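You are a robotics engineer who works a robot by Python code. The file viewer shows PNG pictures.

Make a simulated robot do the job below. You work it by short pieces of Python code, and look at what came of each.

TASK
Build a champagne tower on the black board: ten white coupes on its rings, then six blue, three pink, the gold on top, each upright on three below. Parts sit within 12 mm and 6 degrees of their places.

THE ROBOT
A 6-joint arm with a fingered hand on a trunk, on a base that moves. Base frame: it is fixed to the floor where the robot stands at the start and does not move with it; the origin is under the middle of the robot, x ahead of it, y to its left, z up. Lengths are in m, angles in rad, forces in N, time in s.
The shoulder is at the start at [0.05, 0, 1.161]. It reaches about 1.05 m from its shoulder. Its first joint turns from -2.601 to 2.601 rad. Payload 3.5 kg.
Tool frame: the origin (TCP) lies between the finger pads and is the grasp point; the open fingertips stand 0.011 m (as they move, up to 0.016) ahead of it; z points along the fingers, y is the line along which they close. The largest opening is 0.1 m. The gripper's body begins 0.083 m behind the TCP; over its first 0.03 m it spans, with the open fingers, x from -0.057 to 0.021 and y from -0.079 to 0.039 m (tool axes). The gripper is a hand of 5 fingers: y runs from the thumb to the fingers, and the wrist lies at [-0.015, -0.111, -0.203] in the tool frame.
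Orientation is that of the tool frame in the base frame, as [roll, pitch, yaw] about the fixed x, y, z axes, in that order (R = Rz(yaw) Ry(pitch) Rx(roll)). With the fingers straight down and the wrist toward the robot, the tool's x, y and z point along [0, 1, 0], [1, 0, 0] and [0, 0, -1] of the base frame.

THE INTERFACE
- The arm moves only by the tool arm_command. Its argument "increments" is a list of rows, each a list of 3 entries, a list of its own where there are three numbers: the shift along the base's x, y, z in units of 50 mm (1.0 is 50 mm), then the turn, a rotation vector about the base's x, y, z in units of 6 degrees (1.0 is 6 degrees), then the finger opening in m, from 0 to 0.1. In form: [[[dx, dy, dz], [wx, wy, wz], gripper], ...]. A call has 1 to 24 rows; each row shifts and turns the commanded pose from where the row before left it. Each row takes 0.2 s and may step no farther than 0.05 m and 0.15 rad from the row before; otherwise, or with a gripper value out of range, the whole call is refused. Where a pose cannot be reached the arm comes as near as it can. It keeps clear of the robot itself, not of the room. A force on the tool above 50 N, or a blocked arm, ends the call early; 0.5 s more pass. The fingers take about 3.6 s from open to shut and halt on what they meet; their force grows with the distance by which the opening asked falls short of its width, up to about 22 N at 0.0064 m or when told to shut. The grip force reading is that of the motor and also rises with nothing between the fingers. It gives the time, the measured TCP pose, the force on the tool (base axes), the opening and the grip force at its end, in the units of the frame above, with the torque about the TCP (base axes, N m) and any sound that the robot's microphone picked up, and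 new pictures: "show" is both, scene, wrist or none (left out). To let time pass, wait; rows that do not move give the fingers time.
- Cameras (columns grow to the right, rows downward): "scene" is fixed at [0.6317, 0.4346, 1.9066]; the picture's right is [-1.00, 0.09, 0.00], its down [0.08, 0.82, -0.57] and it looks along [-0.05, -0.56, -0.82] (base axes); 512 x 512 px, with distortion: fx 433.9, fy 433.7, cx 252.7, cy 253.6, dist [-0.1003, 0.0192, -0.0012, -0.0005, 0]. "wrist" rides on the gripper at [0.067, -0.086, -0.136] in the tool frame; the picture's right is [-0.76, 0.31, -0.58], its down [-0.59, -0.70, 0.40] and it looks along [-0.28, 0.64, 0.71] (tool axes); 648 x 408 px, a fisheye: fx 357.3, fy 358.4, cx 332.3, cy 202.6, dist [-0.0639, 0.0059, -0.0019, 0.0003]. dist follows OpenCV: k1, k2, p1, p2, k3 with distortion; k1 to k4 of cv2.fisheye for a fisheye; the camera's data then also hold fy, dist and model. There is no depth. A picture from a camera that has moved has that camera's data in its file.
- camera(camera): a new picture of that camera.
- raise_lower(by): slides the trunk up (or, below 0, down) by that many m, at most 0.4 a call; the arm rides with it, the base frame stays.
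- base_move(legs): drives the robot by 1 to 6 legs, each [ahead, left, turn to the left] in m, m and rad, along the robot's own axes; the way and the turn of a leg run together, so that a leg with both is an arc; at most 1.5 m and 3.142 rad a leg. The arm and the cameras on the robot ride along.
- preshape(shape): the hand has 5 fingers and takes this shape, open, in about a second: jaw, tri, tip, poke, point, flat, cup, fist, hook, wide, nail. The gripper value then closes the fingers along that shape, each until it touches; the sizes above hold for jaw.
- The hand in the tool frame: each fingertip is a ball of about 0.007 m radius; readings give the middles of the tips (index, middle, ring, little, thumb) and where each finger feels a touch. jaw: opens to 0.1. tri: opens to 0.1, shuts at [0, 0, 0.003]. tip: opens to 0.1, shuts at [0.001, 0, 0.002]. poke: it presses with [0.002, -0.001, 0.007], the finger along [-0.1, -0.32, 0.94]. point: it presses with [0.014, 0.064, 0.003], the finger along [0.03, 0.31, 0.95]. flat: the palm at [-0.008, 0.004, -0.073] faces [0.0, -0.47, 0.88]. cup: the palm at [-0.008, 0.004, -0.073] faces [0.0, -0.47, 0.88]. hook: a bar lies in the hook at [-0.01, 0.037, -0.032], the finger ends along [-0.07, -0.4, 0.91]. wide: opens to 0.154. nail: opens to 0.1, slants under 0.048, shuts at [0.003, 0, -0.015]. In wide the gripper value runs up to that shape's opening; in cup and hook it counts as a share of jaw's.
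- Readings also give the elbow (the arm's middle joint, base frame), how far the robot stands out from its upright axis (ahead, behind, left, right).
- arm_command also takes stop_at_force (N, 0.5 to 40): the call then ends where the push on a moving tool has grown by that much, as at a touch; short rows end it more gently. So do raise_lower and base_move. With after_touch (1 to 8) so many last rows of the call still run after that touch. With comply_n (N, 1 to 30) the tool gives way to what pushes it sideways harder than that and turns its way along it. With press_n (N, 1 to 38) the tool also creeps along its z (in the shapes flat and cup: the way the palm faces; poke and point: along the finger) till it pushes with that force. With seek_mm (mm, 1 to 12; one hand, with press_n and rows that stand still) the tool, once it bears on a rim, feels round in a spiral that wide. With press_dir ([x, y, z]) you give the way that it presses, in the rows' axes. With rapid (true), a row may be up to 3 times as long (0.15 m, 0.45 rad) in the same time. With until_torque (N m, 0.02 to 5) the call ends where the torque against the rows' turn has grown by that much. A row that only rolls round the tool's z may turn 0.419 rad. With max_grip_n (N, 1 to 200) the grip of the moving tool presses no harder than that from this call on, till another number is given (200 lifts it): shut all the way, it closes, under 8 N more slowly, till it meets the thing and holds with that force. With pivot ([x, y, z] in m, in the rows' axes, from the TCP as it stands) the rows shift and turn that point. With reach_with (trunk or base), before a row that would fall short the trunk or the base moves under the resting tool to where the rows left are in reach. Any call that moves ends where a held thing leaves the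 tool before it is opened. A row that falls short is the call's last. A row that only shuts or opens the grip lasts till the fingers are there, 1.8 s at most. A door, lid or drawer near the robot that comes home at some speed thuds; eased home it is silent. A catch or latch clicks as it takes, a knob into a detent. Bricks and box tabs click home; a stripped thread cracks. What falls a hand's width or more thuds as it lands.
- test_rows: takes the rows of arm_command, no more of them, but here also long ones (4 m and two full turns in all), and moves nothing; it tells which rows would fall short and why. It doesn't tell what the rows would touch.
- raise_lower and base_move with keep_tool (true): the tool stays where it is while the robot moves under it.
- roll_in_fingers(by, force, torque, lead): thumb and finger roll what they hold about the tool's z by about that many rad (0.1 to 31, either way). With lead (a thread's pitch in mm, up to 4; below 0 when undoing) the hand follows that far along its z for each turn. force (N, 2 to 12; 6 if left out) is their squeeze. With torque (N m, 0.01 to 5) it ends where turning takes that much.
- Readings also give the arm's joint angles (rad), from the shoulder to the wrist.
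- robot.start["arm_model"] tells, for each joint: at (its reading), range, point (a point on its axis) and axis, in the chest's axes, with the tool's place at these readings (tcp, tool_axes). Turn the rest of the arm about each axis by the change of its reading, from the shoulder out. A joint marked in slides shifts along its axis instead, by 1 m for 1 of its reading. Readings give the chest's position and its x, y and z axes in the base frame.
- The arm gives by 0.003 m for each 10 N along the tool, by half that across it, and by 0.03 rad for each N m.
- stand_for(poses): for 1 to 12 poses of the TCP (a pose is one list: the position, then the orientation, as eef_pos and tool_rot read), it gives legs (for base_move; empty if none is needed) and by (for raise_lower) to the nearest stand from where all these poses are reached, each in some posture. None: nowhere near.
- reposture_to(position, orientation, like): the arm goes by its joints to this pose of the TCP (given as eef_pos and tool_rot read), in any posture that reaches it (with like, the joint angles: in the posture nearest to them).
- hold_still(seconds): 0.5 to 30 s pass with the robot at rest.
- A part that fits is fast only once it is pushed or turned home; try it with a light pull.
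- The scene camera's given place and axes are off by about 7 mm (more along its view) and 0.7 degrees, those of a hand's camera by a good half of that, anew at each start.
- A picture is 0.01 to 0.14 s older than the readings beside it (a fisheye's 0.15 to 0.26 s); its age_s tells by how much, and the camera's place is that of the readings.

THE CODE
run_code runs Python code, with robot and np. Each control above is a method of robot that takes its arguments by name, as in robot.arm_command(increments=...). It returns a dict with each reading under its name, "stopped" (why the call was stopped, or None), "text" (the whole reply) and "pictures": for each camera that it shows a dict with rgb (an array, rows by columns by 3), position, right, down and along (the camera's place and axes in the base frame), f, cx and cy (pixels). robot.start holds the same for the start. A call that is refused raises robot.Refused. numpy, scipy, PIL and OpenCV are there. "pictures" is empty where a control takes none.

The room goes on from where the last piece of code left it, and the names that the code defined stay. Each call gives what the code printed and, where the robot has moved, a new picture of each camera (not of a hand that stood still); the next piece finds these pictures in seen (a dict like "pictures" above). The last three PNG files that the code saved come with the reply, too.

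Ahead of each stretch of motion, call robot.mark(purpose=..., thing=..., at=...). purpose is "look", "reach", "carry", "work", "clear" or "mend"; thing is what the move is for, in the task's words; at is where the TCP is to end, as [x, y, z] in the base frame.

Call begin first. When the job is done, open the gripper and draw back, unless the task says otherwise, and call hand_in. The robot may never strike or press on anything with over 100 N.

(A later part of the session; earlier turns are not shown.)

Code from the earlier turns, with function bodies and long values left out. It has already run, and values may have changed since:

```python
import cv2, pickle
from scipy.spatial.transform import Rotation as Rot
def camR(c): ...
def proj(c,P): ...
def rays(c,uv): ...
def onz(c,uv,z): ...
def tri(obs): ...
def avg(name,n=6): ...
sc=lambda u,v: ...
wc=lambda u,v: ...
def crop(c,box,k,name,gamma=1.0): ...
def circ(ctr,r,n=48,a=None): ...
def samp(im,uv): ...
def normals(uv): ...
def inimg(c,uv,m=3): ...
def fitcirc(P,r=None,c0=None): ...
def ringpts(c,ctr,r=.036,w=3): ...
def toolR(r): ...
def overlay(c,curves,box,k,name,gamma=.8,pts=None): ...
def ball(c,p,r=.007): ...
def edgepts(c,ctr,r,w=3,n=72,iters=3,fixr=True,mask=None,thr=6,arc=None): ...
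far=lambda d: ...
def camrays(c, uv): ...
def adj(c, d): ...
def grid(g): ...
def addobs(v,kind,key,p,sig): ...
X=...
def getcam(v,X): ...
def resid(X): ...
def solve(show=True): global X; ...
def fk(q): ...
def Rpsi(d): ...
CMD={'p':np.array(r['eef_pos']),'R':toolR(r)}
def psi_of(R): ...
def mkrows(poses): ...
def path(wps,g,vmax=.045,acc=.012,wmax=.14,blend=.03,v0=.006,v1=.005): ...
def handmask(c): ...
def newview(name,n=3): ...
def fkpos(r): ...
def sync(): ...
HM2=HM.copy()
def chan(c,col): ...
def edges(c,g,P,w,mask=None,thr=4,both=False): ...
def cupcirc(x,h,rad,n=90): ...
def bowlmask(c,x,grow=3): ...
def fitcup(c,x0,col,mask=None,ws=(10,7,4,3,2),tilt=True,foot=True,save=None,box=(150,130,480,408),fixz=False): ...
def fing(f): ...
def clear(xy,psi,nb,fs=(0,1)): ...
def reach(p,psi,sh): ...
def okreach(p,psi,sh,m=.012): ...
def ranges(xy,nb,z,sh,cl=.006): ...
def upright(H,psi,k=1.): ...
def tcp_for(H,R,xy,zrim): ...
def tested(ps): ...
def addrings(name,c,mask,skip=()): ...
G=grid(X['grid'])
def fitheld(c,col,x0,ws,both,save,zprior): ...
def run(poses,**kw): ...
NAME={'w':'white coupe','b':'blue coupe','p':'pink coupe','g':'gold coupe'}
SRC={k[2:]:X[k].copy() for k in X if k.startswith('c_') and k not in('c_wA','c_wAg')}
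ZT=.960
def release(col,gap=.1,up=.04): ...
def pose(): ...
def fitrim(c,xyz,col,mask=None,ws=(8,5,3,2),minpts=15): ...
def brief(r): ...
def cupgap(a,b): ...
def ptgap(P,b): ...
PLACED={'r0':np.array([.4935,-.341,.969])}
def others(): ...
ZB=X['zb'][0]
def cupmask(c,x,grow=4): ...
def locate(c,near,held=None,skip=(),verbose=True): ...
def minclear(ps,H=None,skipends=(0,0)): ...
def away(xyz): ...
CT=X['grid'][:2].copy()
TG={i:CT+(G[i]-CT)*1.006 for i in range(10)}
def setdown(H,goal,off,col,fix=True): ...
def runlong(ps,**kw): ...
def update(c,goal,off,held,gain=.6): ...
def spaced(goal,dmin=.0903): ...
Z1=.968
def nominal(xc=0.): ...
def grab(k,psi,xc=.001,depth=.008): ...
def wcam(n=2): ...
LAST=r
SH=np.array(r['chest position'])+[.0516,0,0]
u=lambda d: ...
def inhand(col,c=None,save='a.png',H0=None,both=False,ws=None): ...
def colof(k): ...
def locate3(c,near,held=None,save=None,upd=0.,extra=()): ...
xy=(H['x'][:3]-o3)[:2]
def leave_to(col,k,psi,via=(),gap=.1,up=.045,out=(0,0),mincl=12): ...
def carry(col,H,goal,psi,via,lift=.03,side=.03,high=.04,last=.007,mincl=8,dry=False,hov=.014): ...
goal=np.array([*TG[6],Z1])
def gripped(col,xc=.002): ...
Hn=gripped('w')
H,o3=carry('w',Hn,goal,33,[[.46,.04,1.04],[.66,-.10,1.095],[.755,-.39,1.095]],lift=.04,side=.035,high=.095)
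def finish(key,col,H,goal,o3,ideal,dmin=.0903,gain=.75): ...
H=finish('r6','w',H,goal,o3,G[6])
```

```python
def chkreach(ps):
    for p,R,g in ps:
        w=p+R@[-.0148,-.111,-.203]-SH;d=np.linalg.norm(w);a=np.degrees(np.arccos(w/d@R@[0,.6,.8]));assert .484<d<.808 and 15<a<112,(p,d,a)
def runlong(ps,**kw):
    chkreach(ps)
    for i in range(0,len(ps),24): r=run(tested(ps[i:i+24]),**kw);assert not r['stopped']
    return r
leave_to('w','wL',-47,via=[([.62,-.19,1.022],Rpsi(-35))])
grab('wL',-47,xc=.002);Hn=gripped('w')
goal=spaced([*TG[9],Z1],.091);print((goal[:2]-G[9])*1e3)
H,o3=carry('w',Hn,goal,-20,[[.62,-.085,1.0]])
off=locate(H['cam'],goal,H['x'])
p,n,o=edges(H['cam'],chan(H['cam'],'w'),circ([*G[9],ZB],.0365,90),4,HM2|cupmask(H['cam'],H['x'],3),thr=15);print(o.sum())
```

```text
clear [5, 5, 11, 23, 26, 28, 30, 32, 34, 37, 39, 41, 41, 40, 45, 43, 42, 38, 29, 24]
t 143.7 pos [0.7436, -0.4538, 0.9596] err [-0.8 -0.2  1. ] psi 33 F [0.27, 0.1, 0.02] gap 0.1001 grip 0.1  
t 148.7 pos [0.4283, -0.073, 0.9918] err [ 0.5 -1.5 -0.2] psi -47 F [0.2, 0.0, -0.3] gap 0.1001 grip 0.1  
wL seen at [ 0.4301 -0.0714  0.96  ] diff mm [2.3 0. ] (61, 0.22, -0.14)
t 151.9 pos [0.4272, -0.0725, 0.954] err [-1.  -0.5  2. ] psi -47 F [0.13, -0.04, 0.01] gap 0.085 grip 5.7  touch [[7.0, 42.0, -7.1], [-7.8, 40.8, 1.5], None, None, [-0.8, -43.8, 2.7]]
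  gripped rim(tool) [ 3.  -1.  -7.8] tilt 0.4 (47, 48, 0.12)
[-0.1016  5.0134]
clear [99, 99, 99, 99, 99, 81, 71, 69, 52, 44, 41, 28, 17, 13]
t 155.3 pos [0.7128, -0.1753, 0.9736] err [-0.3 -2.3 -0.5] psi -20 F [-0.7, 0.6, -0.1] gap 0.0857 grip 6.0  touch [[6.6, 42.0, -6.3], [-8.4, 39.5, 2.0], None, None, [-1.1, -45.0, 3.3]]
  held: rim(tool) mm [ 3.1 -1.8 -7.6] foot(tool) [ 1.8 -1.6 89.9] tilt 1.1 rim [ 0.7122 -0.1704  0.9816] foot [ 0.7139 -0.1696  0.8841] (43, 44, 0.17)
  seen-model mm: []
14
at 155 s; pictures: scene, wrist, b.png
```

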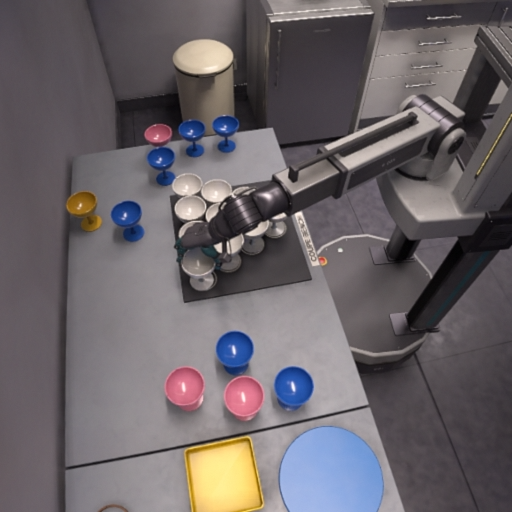

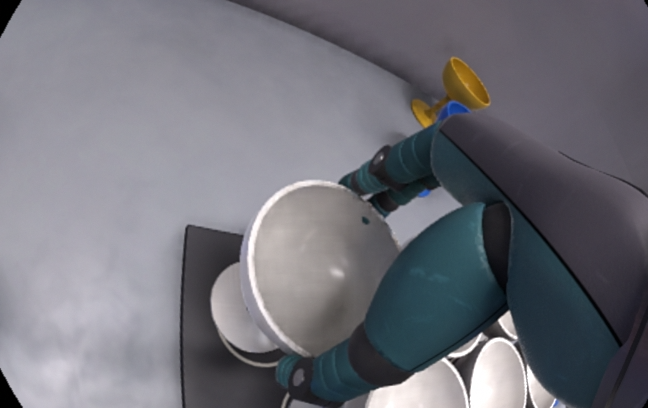

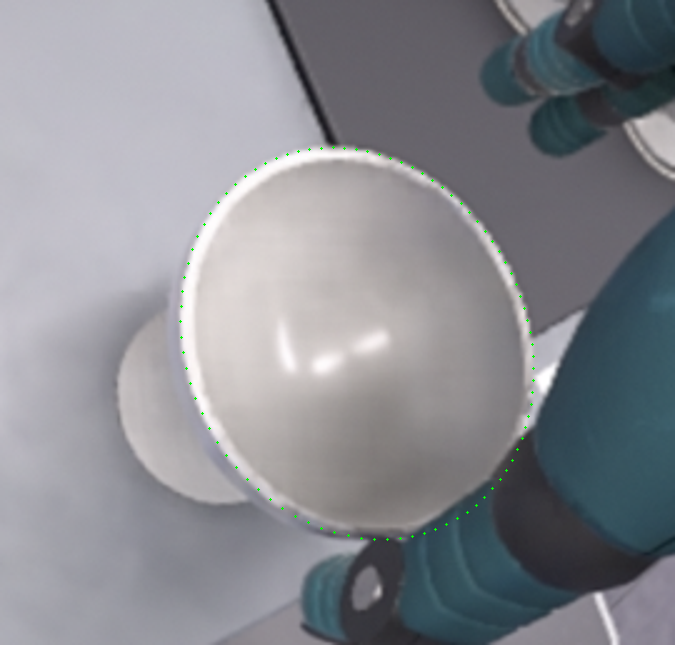

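```python
cv2.fillPoly(HM2,[np.array([(352,408),(372,396),(412,381),(472,342),(503,320),(511,340),(538,388),(552,408)])],0)
c=H['cam'];o3=locate3(c,goal,H['x'])
print(fitcirc(onz(c,p[o],ZB),.0364,G[9])[0][:2]-G[9])
overlay(c,[circ(v+o3,.0441,120) for v in PLACED.values()]+[circ(np.r_[G[i],ZB]+o3,.0348,90) for i in(5,9)],(170,240,580,408),3.5,'a.png')
print({k:np.round((v[:2]-G[int(k[1])])*1e3,1).tolist() for k,v in PLACED.items()})
```

```text
off3 mm [-0.7  1.3  0.7] [('r4', [0.0, -0.0], 47)]
[-0.0002 -0.0003]
{'r0': [1.0, 0.5], 'r2': [-1.7, -1.2], 'r1': [0.1, -2.2], 'r4': [-1.7, -2.0], 'r5': [-0.9, -1.6], 'r3': [-1.6, -4.2], 'r8': [0.4, 4.0], 'r7': [2.3, -0.4], 'r6': [0.3, -0.4]}
at 155 s; pictures: a.png
```

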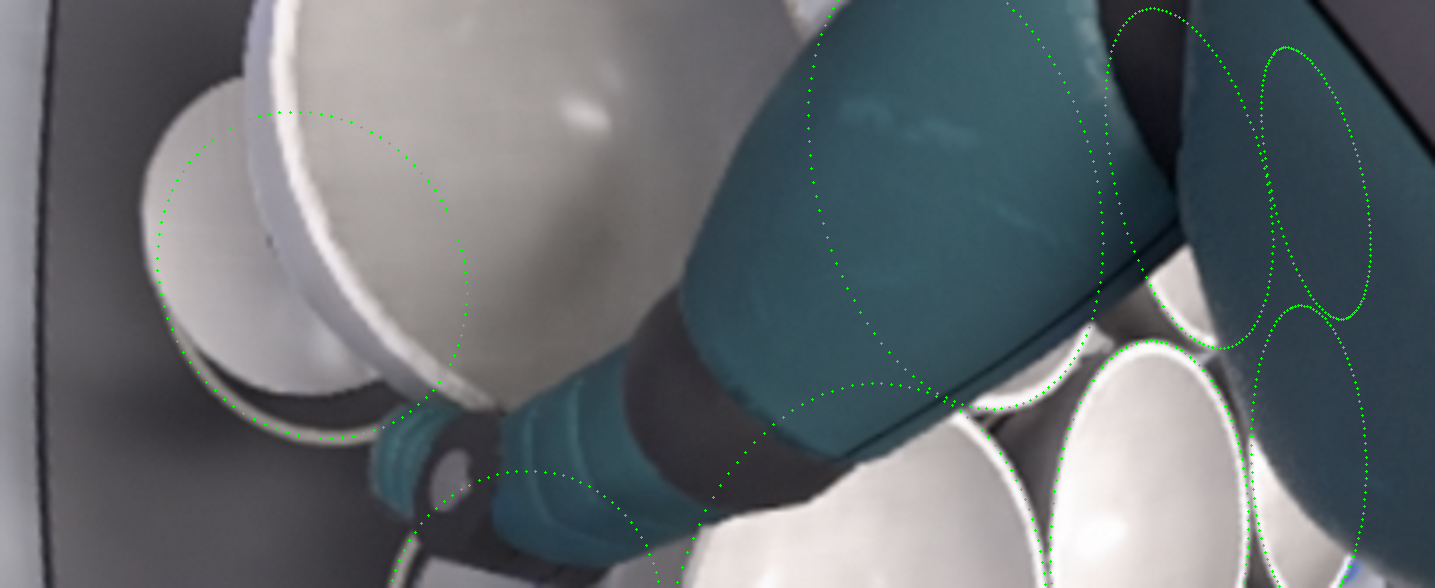

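```python
goal=np.array([*TG[9],Z1])
H=finish('r9','w',H,goal,np.array([-.0005,.0007,0]),G[9],dmin=.0897)
TRI={'b0':(0,1,2),'b1':(1,3,4),'b2':(2,4,5),'b3':(3,6,7),'b4':(4,7,8),'b5':(5,8,9)}
ID={k:G[list(v)].mean(0) for k,v in TRI.items()}
Z2=Z1+.0995
for k,v in TRI.items(): print(k,ID[k],np.round((np.mean([PLACED['r%d'%i][:2] for i in v],0)-ID[k])*1e3,1),ranges(ID[k],[],Z2-.009-.06,SH))
for k in SRC: print(k,SRC[k],ranges(SRC[k],[v for j,v in SRC.items() if k!=j],.952,SH))
import itertools
def rng(k,done):
    return [p for p in range(-130,130,2) if clear(ID[k],p,[ID[j] for j in done])>.013 and okreach([*ID[k],Z2-.009],p,SH) and okreach([*ID[k],Z2+.04],p,SH)]
for order in(['b0','b2','b1','b4','b3','b5'],['b5','b4','b2','b3','b1','b0'],['b4','b5','b2','b1','b0','b3'],['b5','b2','b4','b0','b1','b3'],['b2','b5','b4','b1','b3','b0']):
    o=[]
    for i,k in enumerate(order):
        v=rng(k,order[:i]);o.append((k,[p for j,p in enumerate(v) if j in(0,len(v)-1) or v[j+1]-v[j-1]!=4]))
    print(o)
```

```text
goal shift mm [-0.3  2.9  0. ]
t 157.2 pos [0.7102, -0.1809, 0.9614] err [-0.7 -1.   1.1] psi -20 F [-0.25, 0.36, 1.01] gap 0.0836 grip 5.8  touch [[6.6, 43.5, -6.8], [-7.7, 40.4, 2.2], None, None, [-0.5, -43.8, 1.9]]
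  extra steps 0
  held: rim(tool) mm [ 2.5 -1.  -7.3] foot(tool) [ 2.9 -0.5 90.2] tilt 1.0 rim [ 0.7105 -0.1776  0.968 ] foot [ 0.7115 -0.1762  0.8705] (42, 29, 0.29)
  off3 mm [1.3 0.8 0.4] [('r4', [-0.0, -0.0], 31)]
r9 down True off place mm [-0.9  3.5] rim z 0.9676 neighbours [('r5', 93.1), ('r8', 89.6)]
b0 [ 0.5445 -0.3355] [-0.2 -1. ] []
b1 [ 0.6268 -0.3717] [-1.1 -2.8] [[-80, -52], [48, 92]]
b2 [ 0.617  -0.2823] [-1.4 -1.6] [[-70, -40], [54, 102]]
b3 [ 0.7092 -0.4079] [ 0.3 -1.6] [[-88, 92]]
b4 [ 0.6994 -0.3185] [0.4 0.6] [[-80, 100]]
b5 [ 0.6895 -0.229 ] [-0.5  2. ] [[-72, 110]]
bE [ 0.8232 -0.583 ] [[-110, -88], [-62, 78]]
pP [ 0.8374 -0.6968] [[-102, -98], [-68, -10], [20, 48]]
bG [ 0.7233 -0.7069] [[-120, -12], [26, 76]]
bH [ 0.6119 -0.7197] [[-122, -8], [32, 66]]
bI [ 0.916  -0.3663] [[-60, 54]]
g [ 1.0512 -0.4167] []
bO [0.6386 0.0665] [[-58, 72], [124, 140]]
bQ [0.5153 0.1653] [[-46, -2], [28, 152]]
pR [0.6284 0.1763] [[-30, -12], [22, 74]]
pS [0.7556 0.145 ] [[8, 58]]
[('b0', [90, 94]), ('b2', [-72, -34, 84, 104]), ('b1', []), ('b4', [-82, -70, 84, 100]), ('b3', [24, 40]), ('b5', [-28, -10])]
[('b5', [-74, 110]), ('b4', [-36, 40]), ('b2', [92, 104]), ('b3', [-36, 40]), ('b1', []), ('b0', [92, 94])]
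[('b4', [-82, 102]), ('b5', [-28, 50]), ('b2', [92, 104]), ('b1', []), ('b0', [92, 94]), ('b3', [24, 40])]
[('b5', [-74, 110]), ('b2', [-72, -34, 92, 104]), ('b4', [24, 40]), ('b0', [92, 94]), ('b1', []), ('b3', [24, 40])]
[('b2', [-72, -34, 48, 104]), ('b5', [-74, -10, 84, 110]), ('b4', [24, 40]), ('b1', []), ('b3', [24, 40]), ('b0', [92, 94])]
at 157 s; pictures: scene, wrist, a.png
```

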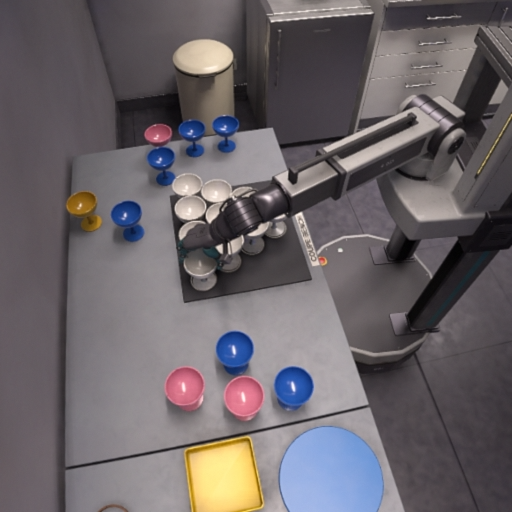

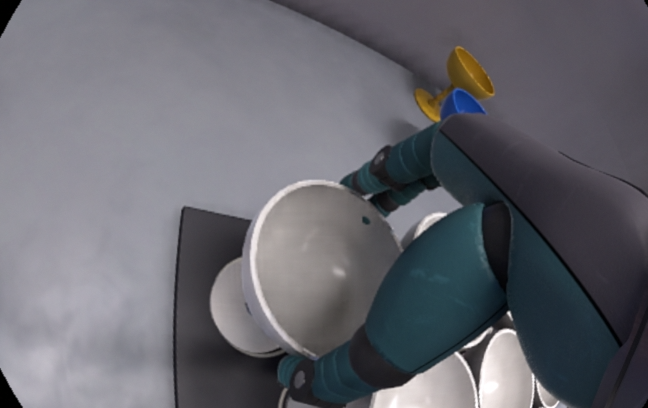

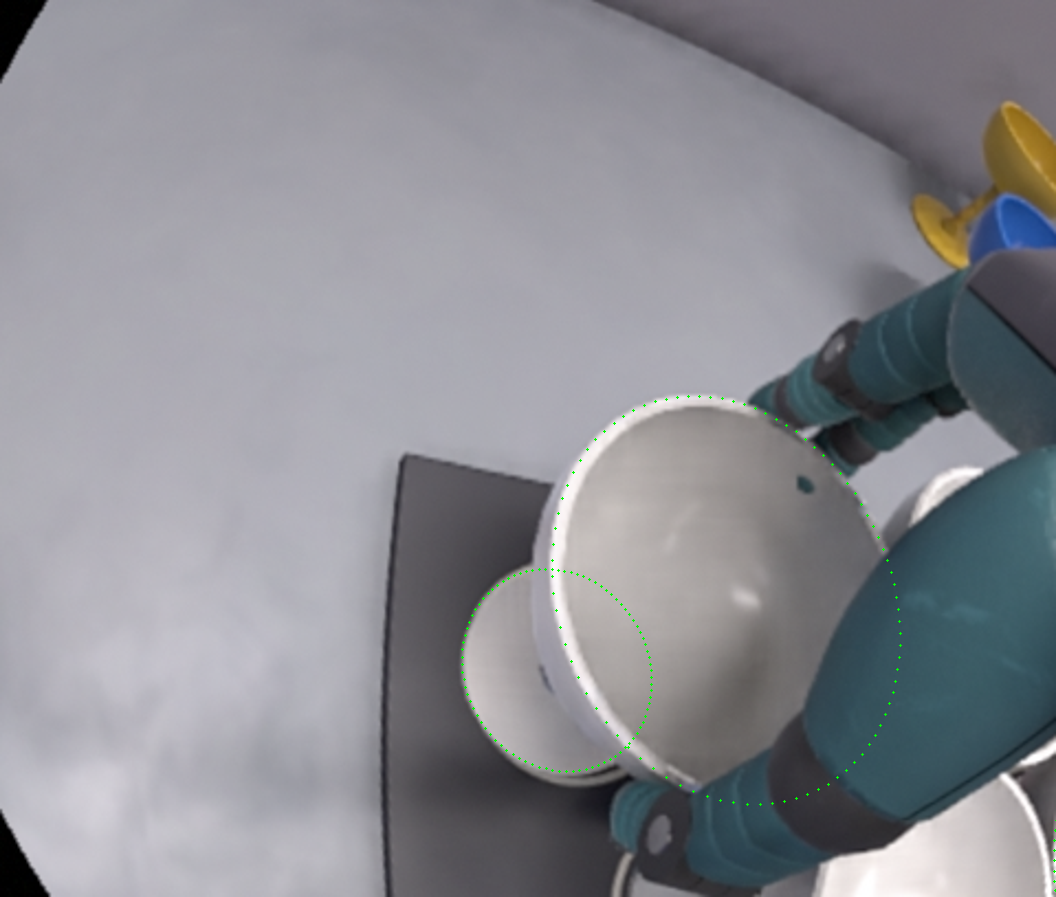

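```python
Z2=Z1+.1;Z3=Z1+.2;Z4=Z1+.3
def armclear(ps):
    m=1
    for p,R,g in ps:
        w=p+R@[-.0148,-.111,-.203];t=np.linspace(0,1,25)[:,None]
        P=np.r_[SH+t*(w-SH),p+np.array([[-.015,-.07,-.15],[-.015,-.03,-.11],[-.015,.005,-.085],[.067,-.086,-.136],[-.025,0,-.04]])@R.T];rad=np.r_[np.linspace(.075,.055,25),.05,.048,.045,.035,.022]
        for b in others(): m=min(m,(ptgap(P,b)-rad)[:-1].min())
    return m
def runlong(ps,**kw):
    chkreach(ps);a=armclear(ps);print('arm clear %.3f'%a);assert a>.025
    for i in range(0,len(ps),24): r=run(tested(ps[i:i+24]),**kw);assert not r['stopped']
    return r
def scenecheck(keys=None,save='c.png',box=(150,110,330,310)):
    S=adj(avg('scene'),X['dS']);cv=[];o=[]
    for k,v in PLACED.items():
        if keys and k not in keys: continue
        m=np.zeros((512,512),np.uint8)
        for v2 in PLACED.values():
            if v2[2]>v[2]+.03: m|=cupmask(S,v2,1)
        x,q=fitrim(S,v,colof(k),m,ws=(1.5,1.5,1))
        if x is not None: o.append((k,np.round((x[:2]-(G[int(k[1])] if k[0]=='r' else ID[k]))*1e3,1).tolist(),q[0]))
    print('scene, off place mm:',o);crop(S,box,6,save)
leave_to('w','bI',48)
scenecheck()
grab('bI',48,xc=.002);Hn=gripped('b')
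BG={k:CT+(ID[k]-CT)*1.008+[-.0004,-.0008] for k in TRI}
goal=np.array([*BG['b1'],Z2])
H,o3=carry('b',Hn,goal,55,[[.87,-.368,1.095]],lift=.06,high=.036,hov=.012)
```

```text
clear [6, 5, 12, 23, 27, 27, 29, 29, 36, 40, 43, 43, 38, 29, 24]
t 158.7 pos [0.7105, -0.1817, 0.9611] err [-0.4 -1.8  0.8] psi -20 F [-0.14, -0.12, 0.5] gap 0.1001 grip 0.1  
arm clear 0.038
t 162.7 pos [0.9144, -0.3667, 0.992] err [-1.6 -0.4  0. ] psi 48 F [-1.0, 1.2, -0.4] gap 0.1001 grip 0.1  
scene, off place mm: [('r0', [-0.2, -0.1], 83), ('r2', [-2.4, -1.5], 77), ('r1', [0.3, -3.2], 83), ('r4', [-1.4, -2.2], 82), ('r5', [-1.4, -1.1], 80), ('r3', [-1.6, -5.3], 72), ('r8', [0.8, 2.8], 83), ('r7', [2.7, -0.3], 86), ('r6', [1.2, -3.8], 50), ('r9', [-1.7, 4.4], 85)]
bI seen at [ 0.9156 -0.3672  0.96  ] diff mm [-0.4 -0.9] (57, 0.45, -0.34)
t 165.7 pos [0.9154, -0.3689, 0.9533] err [-2.  -0.2  1.3] psi 48 F [-0.13, 0.13, 0.1] gap 0.0826 grip 6.6  touch [[8.8, 42.0, -7.6], [-8.7, 42.1, 2.2], None, None, [-1.0, -42.5, 1.3]]
  gripped rim(tool) [ 1.   0.1 -9.2] tilt 0.3 (44, 49, 0.13)
clear [56, 57, 61, 72, 80, 69, 44, 37, 37, 37, 37, 36, 28, 18, 13]
arm clear 0.072
t 169.2 pos [0.6266, -0.3736, 1.0717] err [-0.3 -0.3  0.9] psi 55 F [0.4, -0.1, -0.8] gap 0.0815 grip 5.8  touch [[7.3, 40.5, -7.4], [-8.1, 41.1, 1.0], None, None, [-0.9, -44.2, 1.2]]
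  held: rim(tool) mm [ 1.  -1.1 -8.9] foot(tool) [-2.8 -2.2 88.5] tilt 0.8 rim [ 0.6255 -0.374   1.0801] foot [ 0.6266 -0.3747  0.9826] (42, 46, 0.29)
  off3 mm [-0.2 -0.5  1.2] [('r0', [0.1, -0.4], 85), ('r2', [0.0, -0.2], 85), ('r1', [0.3, 0.2], 64), ('r4', [-0.2, 0.1], 30), ('r5', [-0.2, 0.2], 90), ('r8', [-0.0, 0.2], 33)]
at 169 s; pictures: scene, wrist, c.png, b.png, a.png
```

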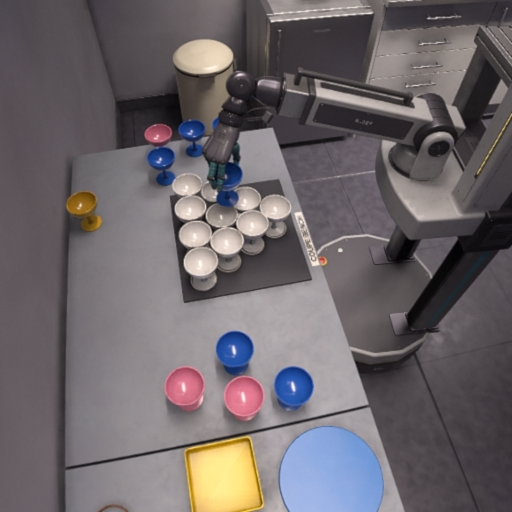

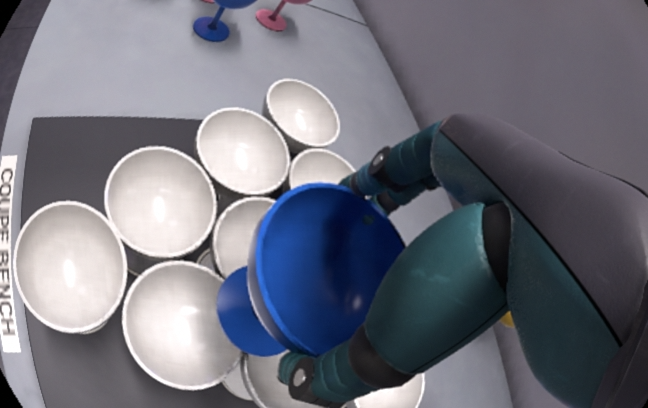

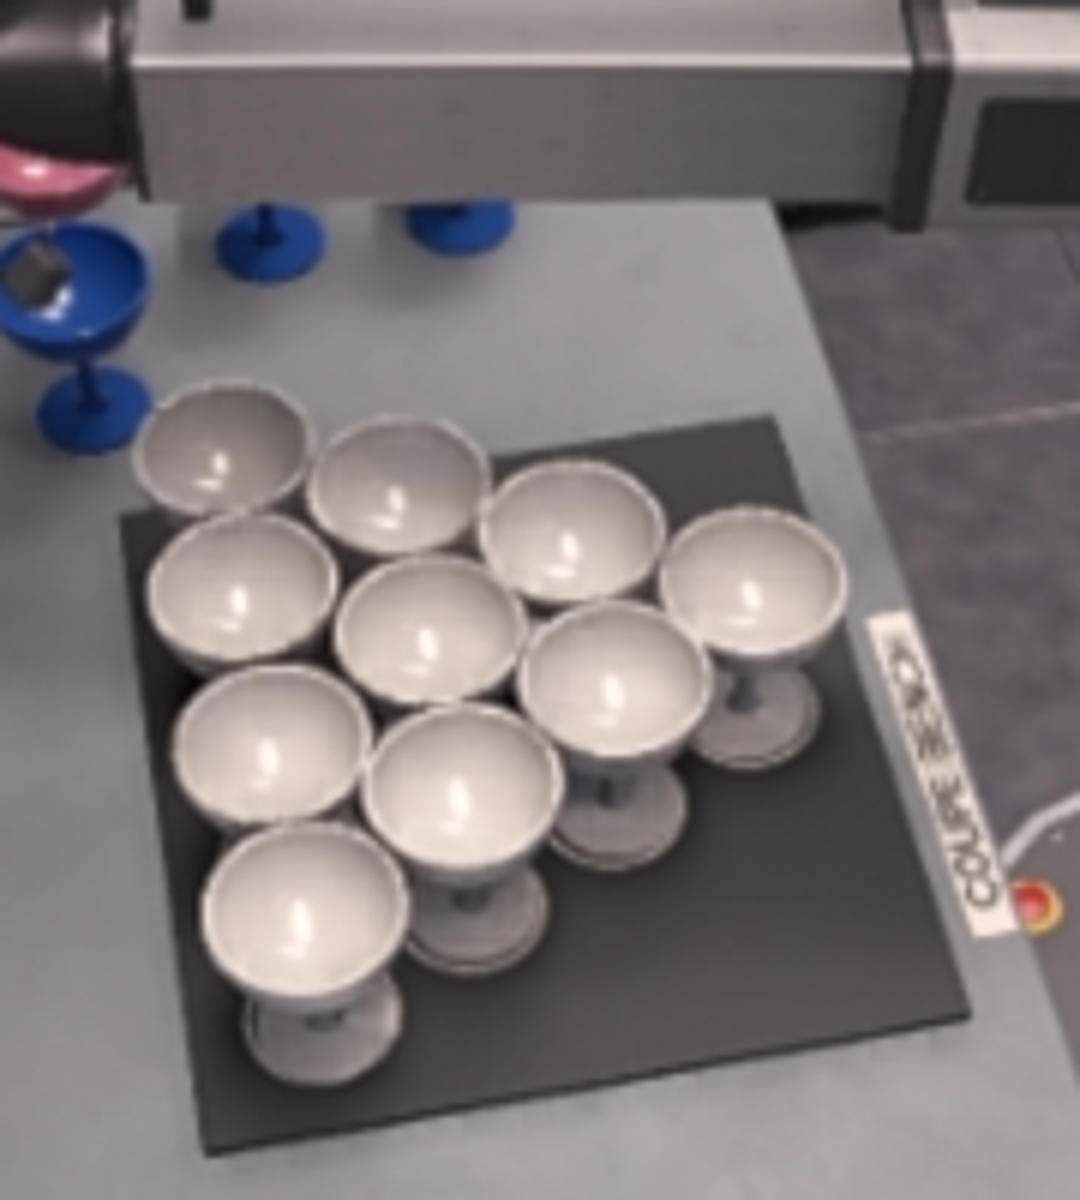

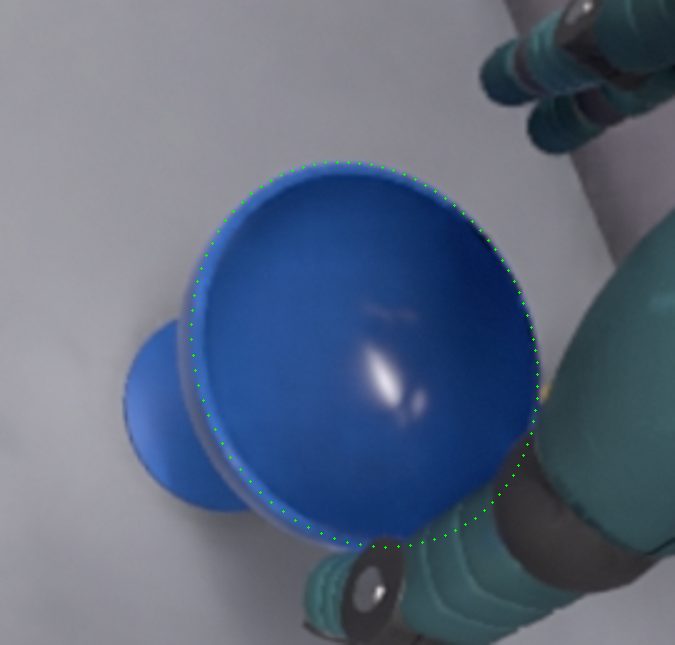

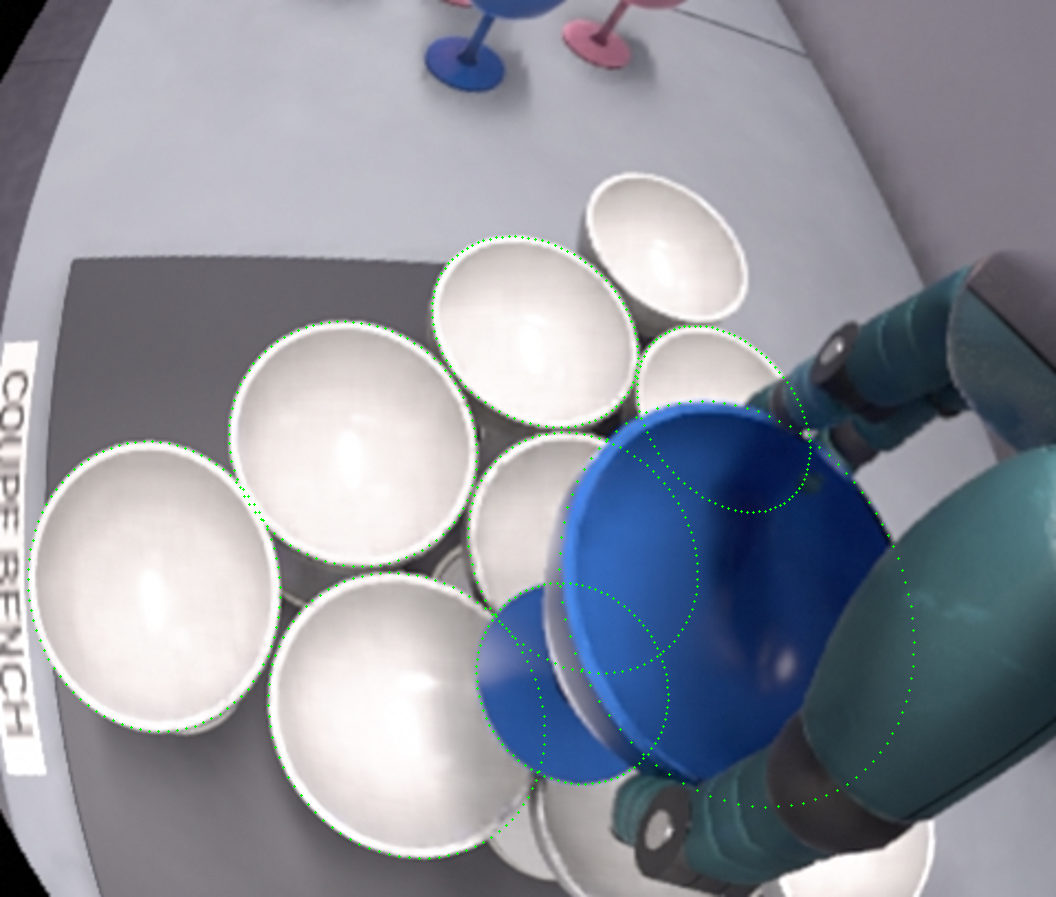

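```python
H=finish('b1','b',H,goal+[0,0,.0005],o3,ID['b1']);PLACED['b1'][2]=Z2
```

```text
goal shift mm [0. 0. 0.]
t 171.1 pos [0.6263, -0.3728, 1.0603] err [-1.1 -0.3  0.6] psi 55 F [0.54, -0.25, -0.7] gap 0.0817 grip 5.8  touch [[7.3, 41.9, -8.4], [-7.7, 40.8, 1.1], None, None, [-1.0, -44.0, 0.0]]
t 172.0 pos [0.6264, -0.3723, 1.0598] err [-1.   0.2  1.3] psi 55 F [-0.46, -0.01, 0.99] gap 0.0817 grip 5.6  touch [[7.5, 42.2, -8.0], [-7.8, 41.6, 1.3], None, None, [-0.4, -43.5, 0.3]]
  extra steps 1
  held: rim(tool) mm [ 0.9 -0.8 -9.2] foot(tool) [-2.6 -2.2 88.2] tilt 0.1 rim [ 0.626  -0.3728  1.0682] foot [ 0.6259 -0.3729  0.9707] (46, 46, 0.23)
  off3 mm [-0.1 -0.6  1.5] [('r0', [0.1, -0.1], 85), ('r2', [0.0, -0.1], 85), ('r1', [0.3, 0.1], 62), ('r4', [-0.1, 0.1], 29), ('r5', [-0.1, 0.0], 90), ('r8', [-0.2, 0.0], 33)]
b1 down True off place mm [-0.8 -0.5] rim z 1.0667 neighbours [('r1', 51.0), ('r4', 50.3), ('r3', 54.4)]
at 172 s; pictures: scene, wrist, a.png
```

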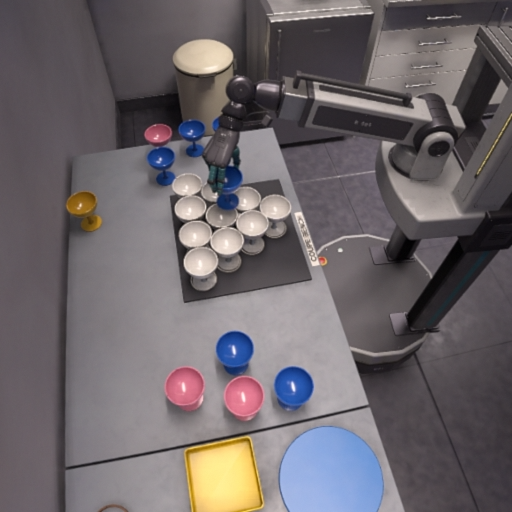

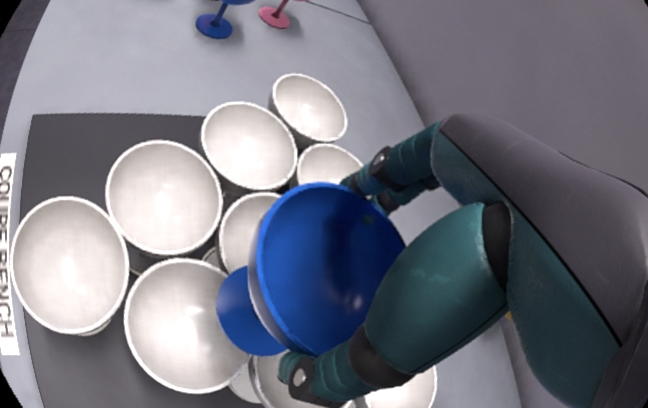

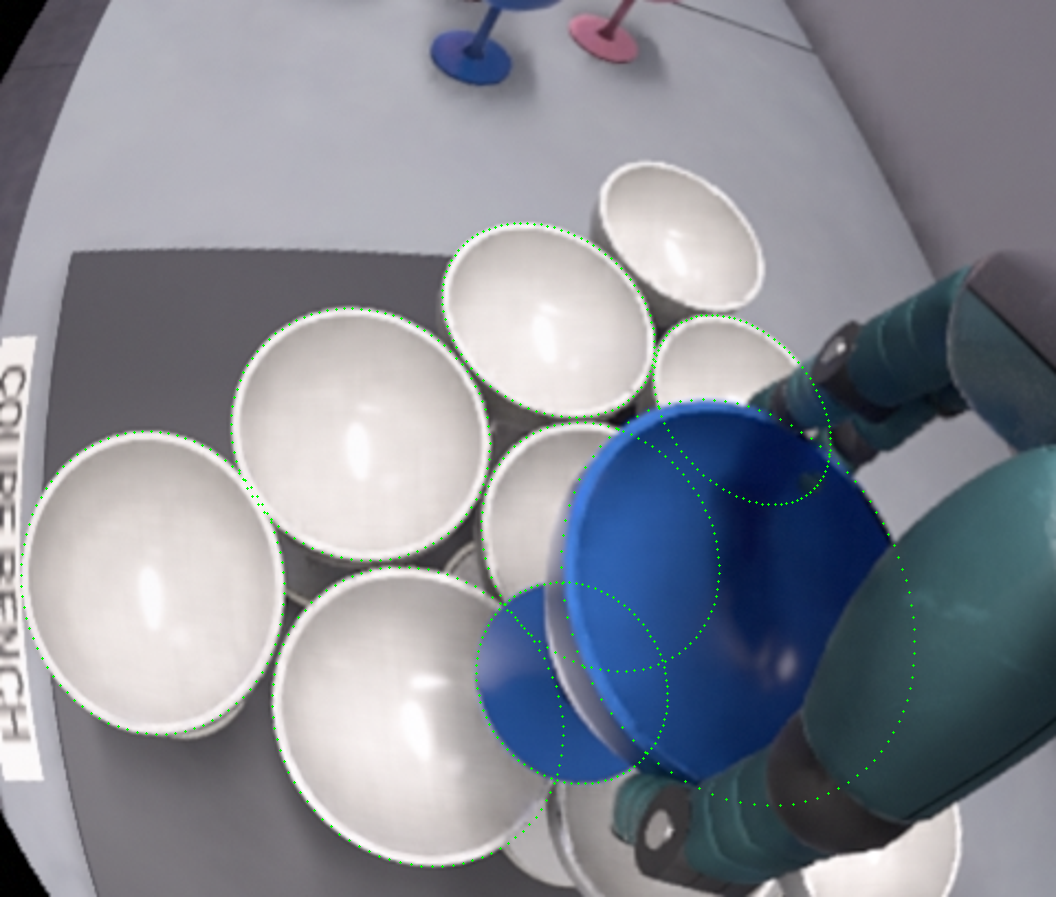

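```python
Z2=1.0677;PLACED['b1'][2]=Z2
leave_to('b','bO',50,via=[([.63,-.24,1.108],Rpsi(54))],up=.048)
grab('bO',50,xc=.001);Hn=gripped('b')
goal=np.array([*BG['b2'],Z2]);print([(p,round(float(clear(goal[:2]-(Rpsi(p)@Hn['rim'])[:2],p,[PLACED['b1'][:2]]))*1e3,1),np.round(reach(goal-[0,0,.009],p,SH),3).tolist()) for p in range(42,58,3)])
H,o3=carry('b',Hn,goal,48,[[.628,-.07,1.095]],lift=.04,high=.036,hov=.012)
H=finish('b2','b',H,goal,o3,ID['b2'],dmin=.0908)
```

```text
clear [5, 5, 11, 22, 28, 28, 42, 73, 99, 98, 92, 70, 56, 47, 39, 29, 24]
t 173.6 pos [0.6252, -0.3728, 1.0593] err [-2.2 -0.3  0.8] psi 55 F [-0.19, -0.2, 0.4] gap 0.0998 grip 0.2  
arm clear 0.036
t 177.9 pos [0.6354, 0.0666, 0.9916] err [-3.2  0.1 -0.4] psi 50 F [0.3, -0.7, 0.0] gap 0.0998 grip 0.1  
bO seen at [0.6411 0.0647 0.96  ] diff mm [ 2.5 -1.8] (55, 0.33, -0.3)
t 181.1 pos [0.6423, 0.0645, 0.9519] err [-0.5  0.7 -0.2] psi 50 F [0.02, 0.11, 0.07] gap 0.0832 grip 5.8  touch [[6.8, 40.3, -8.6], [-7.4, 39.3, 0.7], None, None, [-1.4, -44.7, 1.1]]
  gripped rim(tool) [ 2.7 -1.6 -9.8] tilt 0.1 (43, 48, 0.15)
[(42, 18.6, [0.484, 71.723]), (45, 15.8, [0.488, 72.916]), (48, 12.7, [0.492, 74.187]), (51, 9.6, [0.496, 75.528]), (54, 6.6, [0.501, 76.93]), (57, 3.6, [0.506, 78.385])]
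clear [26, 27, 32, 47, 70, 93, 84, 67, 49, 38, 37, 37, 33, 24, 16, 12]
arm clear 0.052
t 185.0 pos [0.6163, -0.2772, 1.07] err [-2.3 -1.1  0.1] psi 48 F [0.1, 0.2, -0.3] gap 0.0824 grip 5.7  touch [[7.5, 40.4, -7.1], [-8.1, 40.0, 1.9], None, None, [-1.2, -45.3, 1.0]]
  held: rim(tool) mm [ 2.6 -2.2 -8.6] foot(tool) [-0.8 -3.6 88.8] tilt 0.4 rim [ 0.6145 -0.2767  1.0786] foot [ 0.6147 -0.2772  0.9811] (45, 46, 0.21)
  off3 mm [-1.2  0.6  0.2] [('r0', [-0.0, -0.4], 26), ('r2', [0.2, -0.2], 54), ('r5', [0.2, -0.0], 28), ('r9', [-0.4, 0.6], 41)]
  goal shift mm [-0.1  0.8  0. ]
t 186.9 pos [0.6192, -0.2807, 1.0596] err [-0.2 -0.1  0.7] psi 48 F [-0.54, 0.34, 1.89] gap 0.0751 grip 6.4  touch [[7.7, 42.9, -8.5], [-7.9, 40.8, 1.5], None, None, [-0.7, -44.0, 0.0]]
  extra steps 0
  held: rim(tool) mm [ 2.4 -0.9 -9.6] foot(tool) [ 4.3 -2.1 87.9] tilt 2.8 rim [ 0.617  -0.28    1.0688] foot [ 0.6135 -0.2768  0.9714] (45, 51, 0.17)
  off3 mm [-0.7  0.9  0.4] [('r0', [0.0, -0.3], 28), ('r2', [0.0, -0.1], 59), ('r5', [0.3, 0.1], 30), ('r9', [-0.3, 0.4], 43)]
b2 down True off place mm [-0.4  2.3] rim z 1.0684 neighbours [('r2', 53.7), ('r4', 54.8), ('r5', 48.1), ('b1', 92.8)]
at 187 s; pictures: scene, wrist, b.png, a.png
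```

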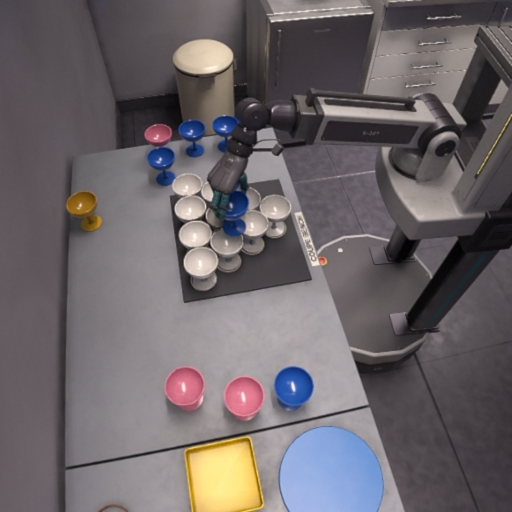

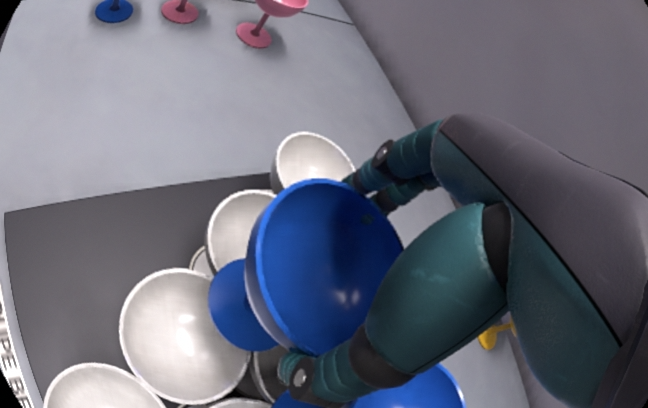

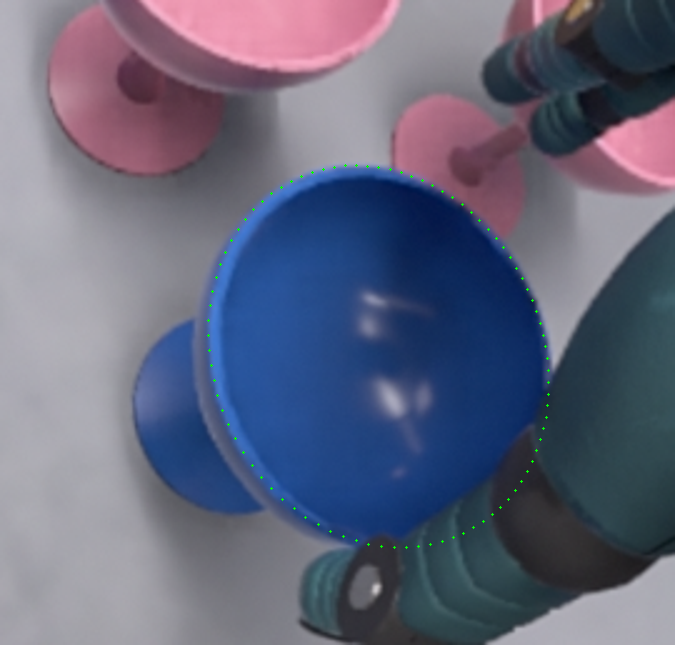

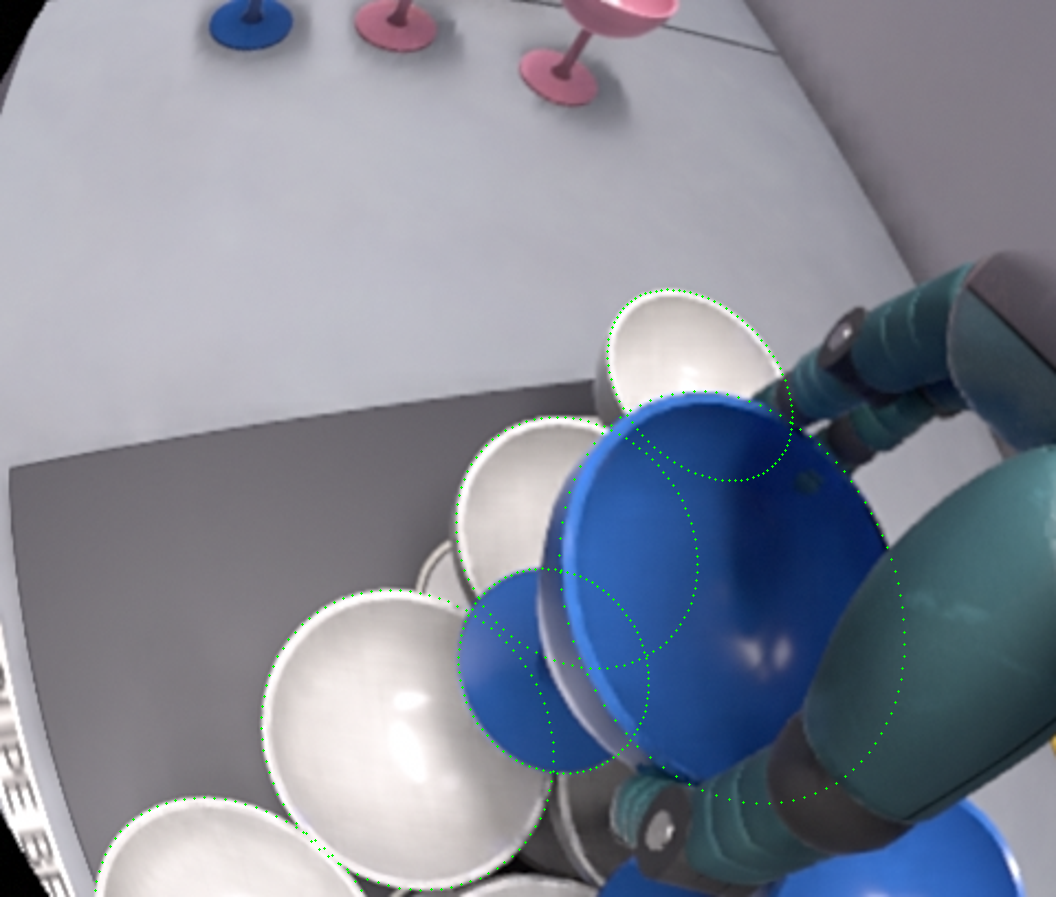

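```python
def reseat(key,col,H,goal,ideal,dmin=.0908):
    del PLACED[key];o3=locate3(H['cam'],goal,H['x']);o3=np.zeros(3) if o3 is None else o3
    p,Rp=pose();R=CMD['R'];v=np.cross(Rp@H['ax'],[0,0,-1]);R2=Rot.from_rotvec(v).as_matrix()@R;g=spaced(goal,dmin)
    p0=CMD['p'].copy();tg=g+o3*[1,1,.4]-R2@R.T@Rp@H['rim']+(p0-p)*[1,1,.5]
    robot.mark(purpose='mend',thing=NAME[col],at=tg.tolist())
    ps=[(np.r_[p0[:2]+(tg-p0)[:2]*f,tg[2]+z],Rot.from_rotvec(v*f).as_matrix()@R,0.) for f,z in((0,.003),(.3,.004),(.7,.004),(1,.003),(1,.0013),(1,0),(1,0),(1,0),(1,0))]
    r=run(ps);n=0
    while r['mean force'][2]<.15 and n<3:
        n+=1;q=CMD['p']-[0,0,.001];r=run([(q,R2,0.)]*4)
    H=inhand(col,H0=H,ws=(7,4,3,2),save=None);o=locate3(H['cam'],goal,H['x'],'a.png');o3=o3 if o is None else o
    xy=.7*H['footw'][:2]+.3*H['x'][:2]-o3[:2];PLACED[key]=np.r_[xy,goal[2]];print(key,'off place mm',np.round((xy-ideal)*1e3,1));return H
H=reseat('b2','b',H,goal,ID['b2']);print(LAST['fingertips'])
```

```text
off3 mm [-0.7  0.9  0.4] [('r0', [-0.0, -0.3], 28), ('r2', [-0.0, -0.0], 59), ('r5', [0.2, 0.1], 30), ('r9', [-0.2, 0.2], 43)]
t 189.6 pos [0.618, -0.2821, 1.0592] err [-0.3 -0.1  1. ] psi 48 F [0.43, -0.09, 1.22] gap 0.0827 grip 6.3  touch [[8.6, 42.3, -8.7], [-8.0, 41.0, 1.4], None, None, [-0.6, -44.9, 0.5]]
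  held: rim(tool) mm [  2.1  -1.3 -10. ] foot(tool) [ 3.3 -2.4 87.5] tilt 0.7 rim [ 0.6155 -0.2815  1.0685] foot [ 0.6167 -0.2819  0.971 ] (46, 50, 0.18)
  off3 mm [-1.   1.5  0.6] [('r0', [0.1, -0.5], 32), ('r2', [-0.0, 0.0], 66), ('r5', [0.1, 0.1], 34), ('r9', [-0.2, 0.4], 47)]
b2 off place mm [ 0.3 -1. ]
[[0.009, 0.0498, 0.0013], [-0.0092, 0.0448, 0.0043], [-0.0224, -0.0193, -0.0552], [-0.0324, -0.0168, -0.0632], [-0.0008, -0.0496, 0.0039]]
at 190 s; pictures: scene, wrist, a.png
```

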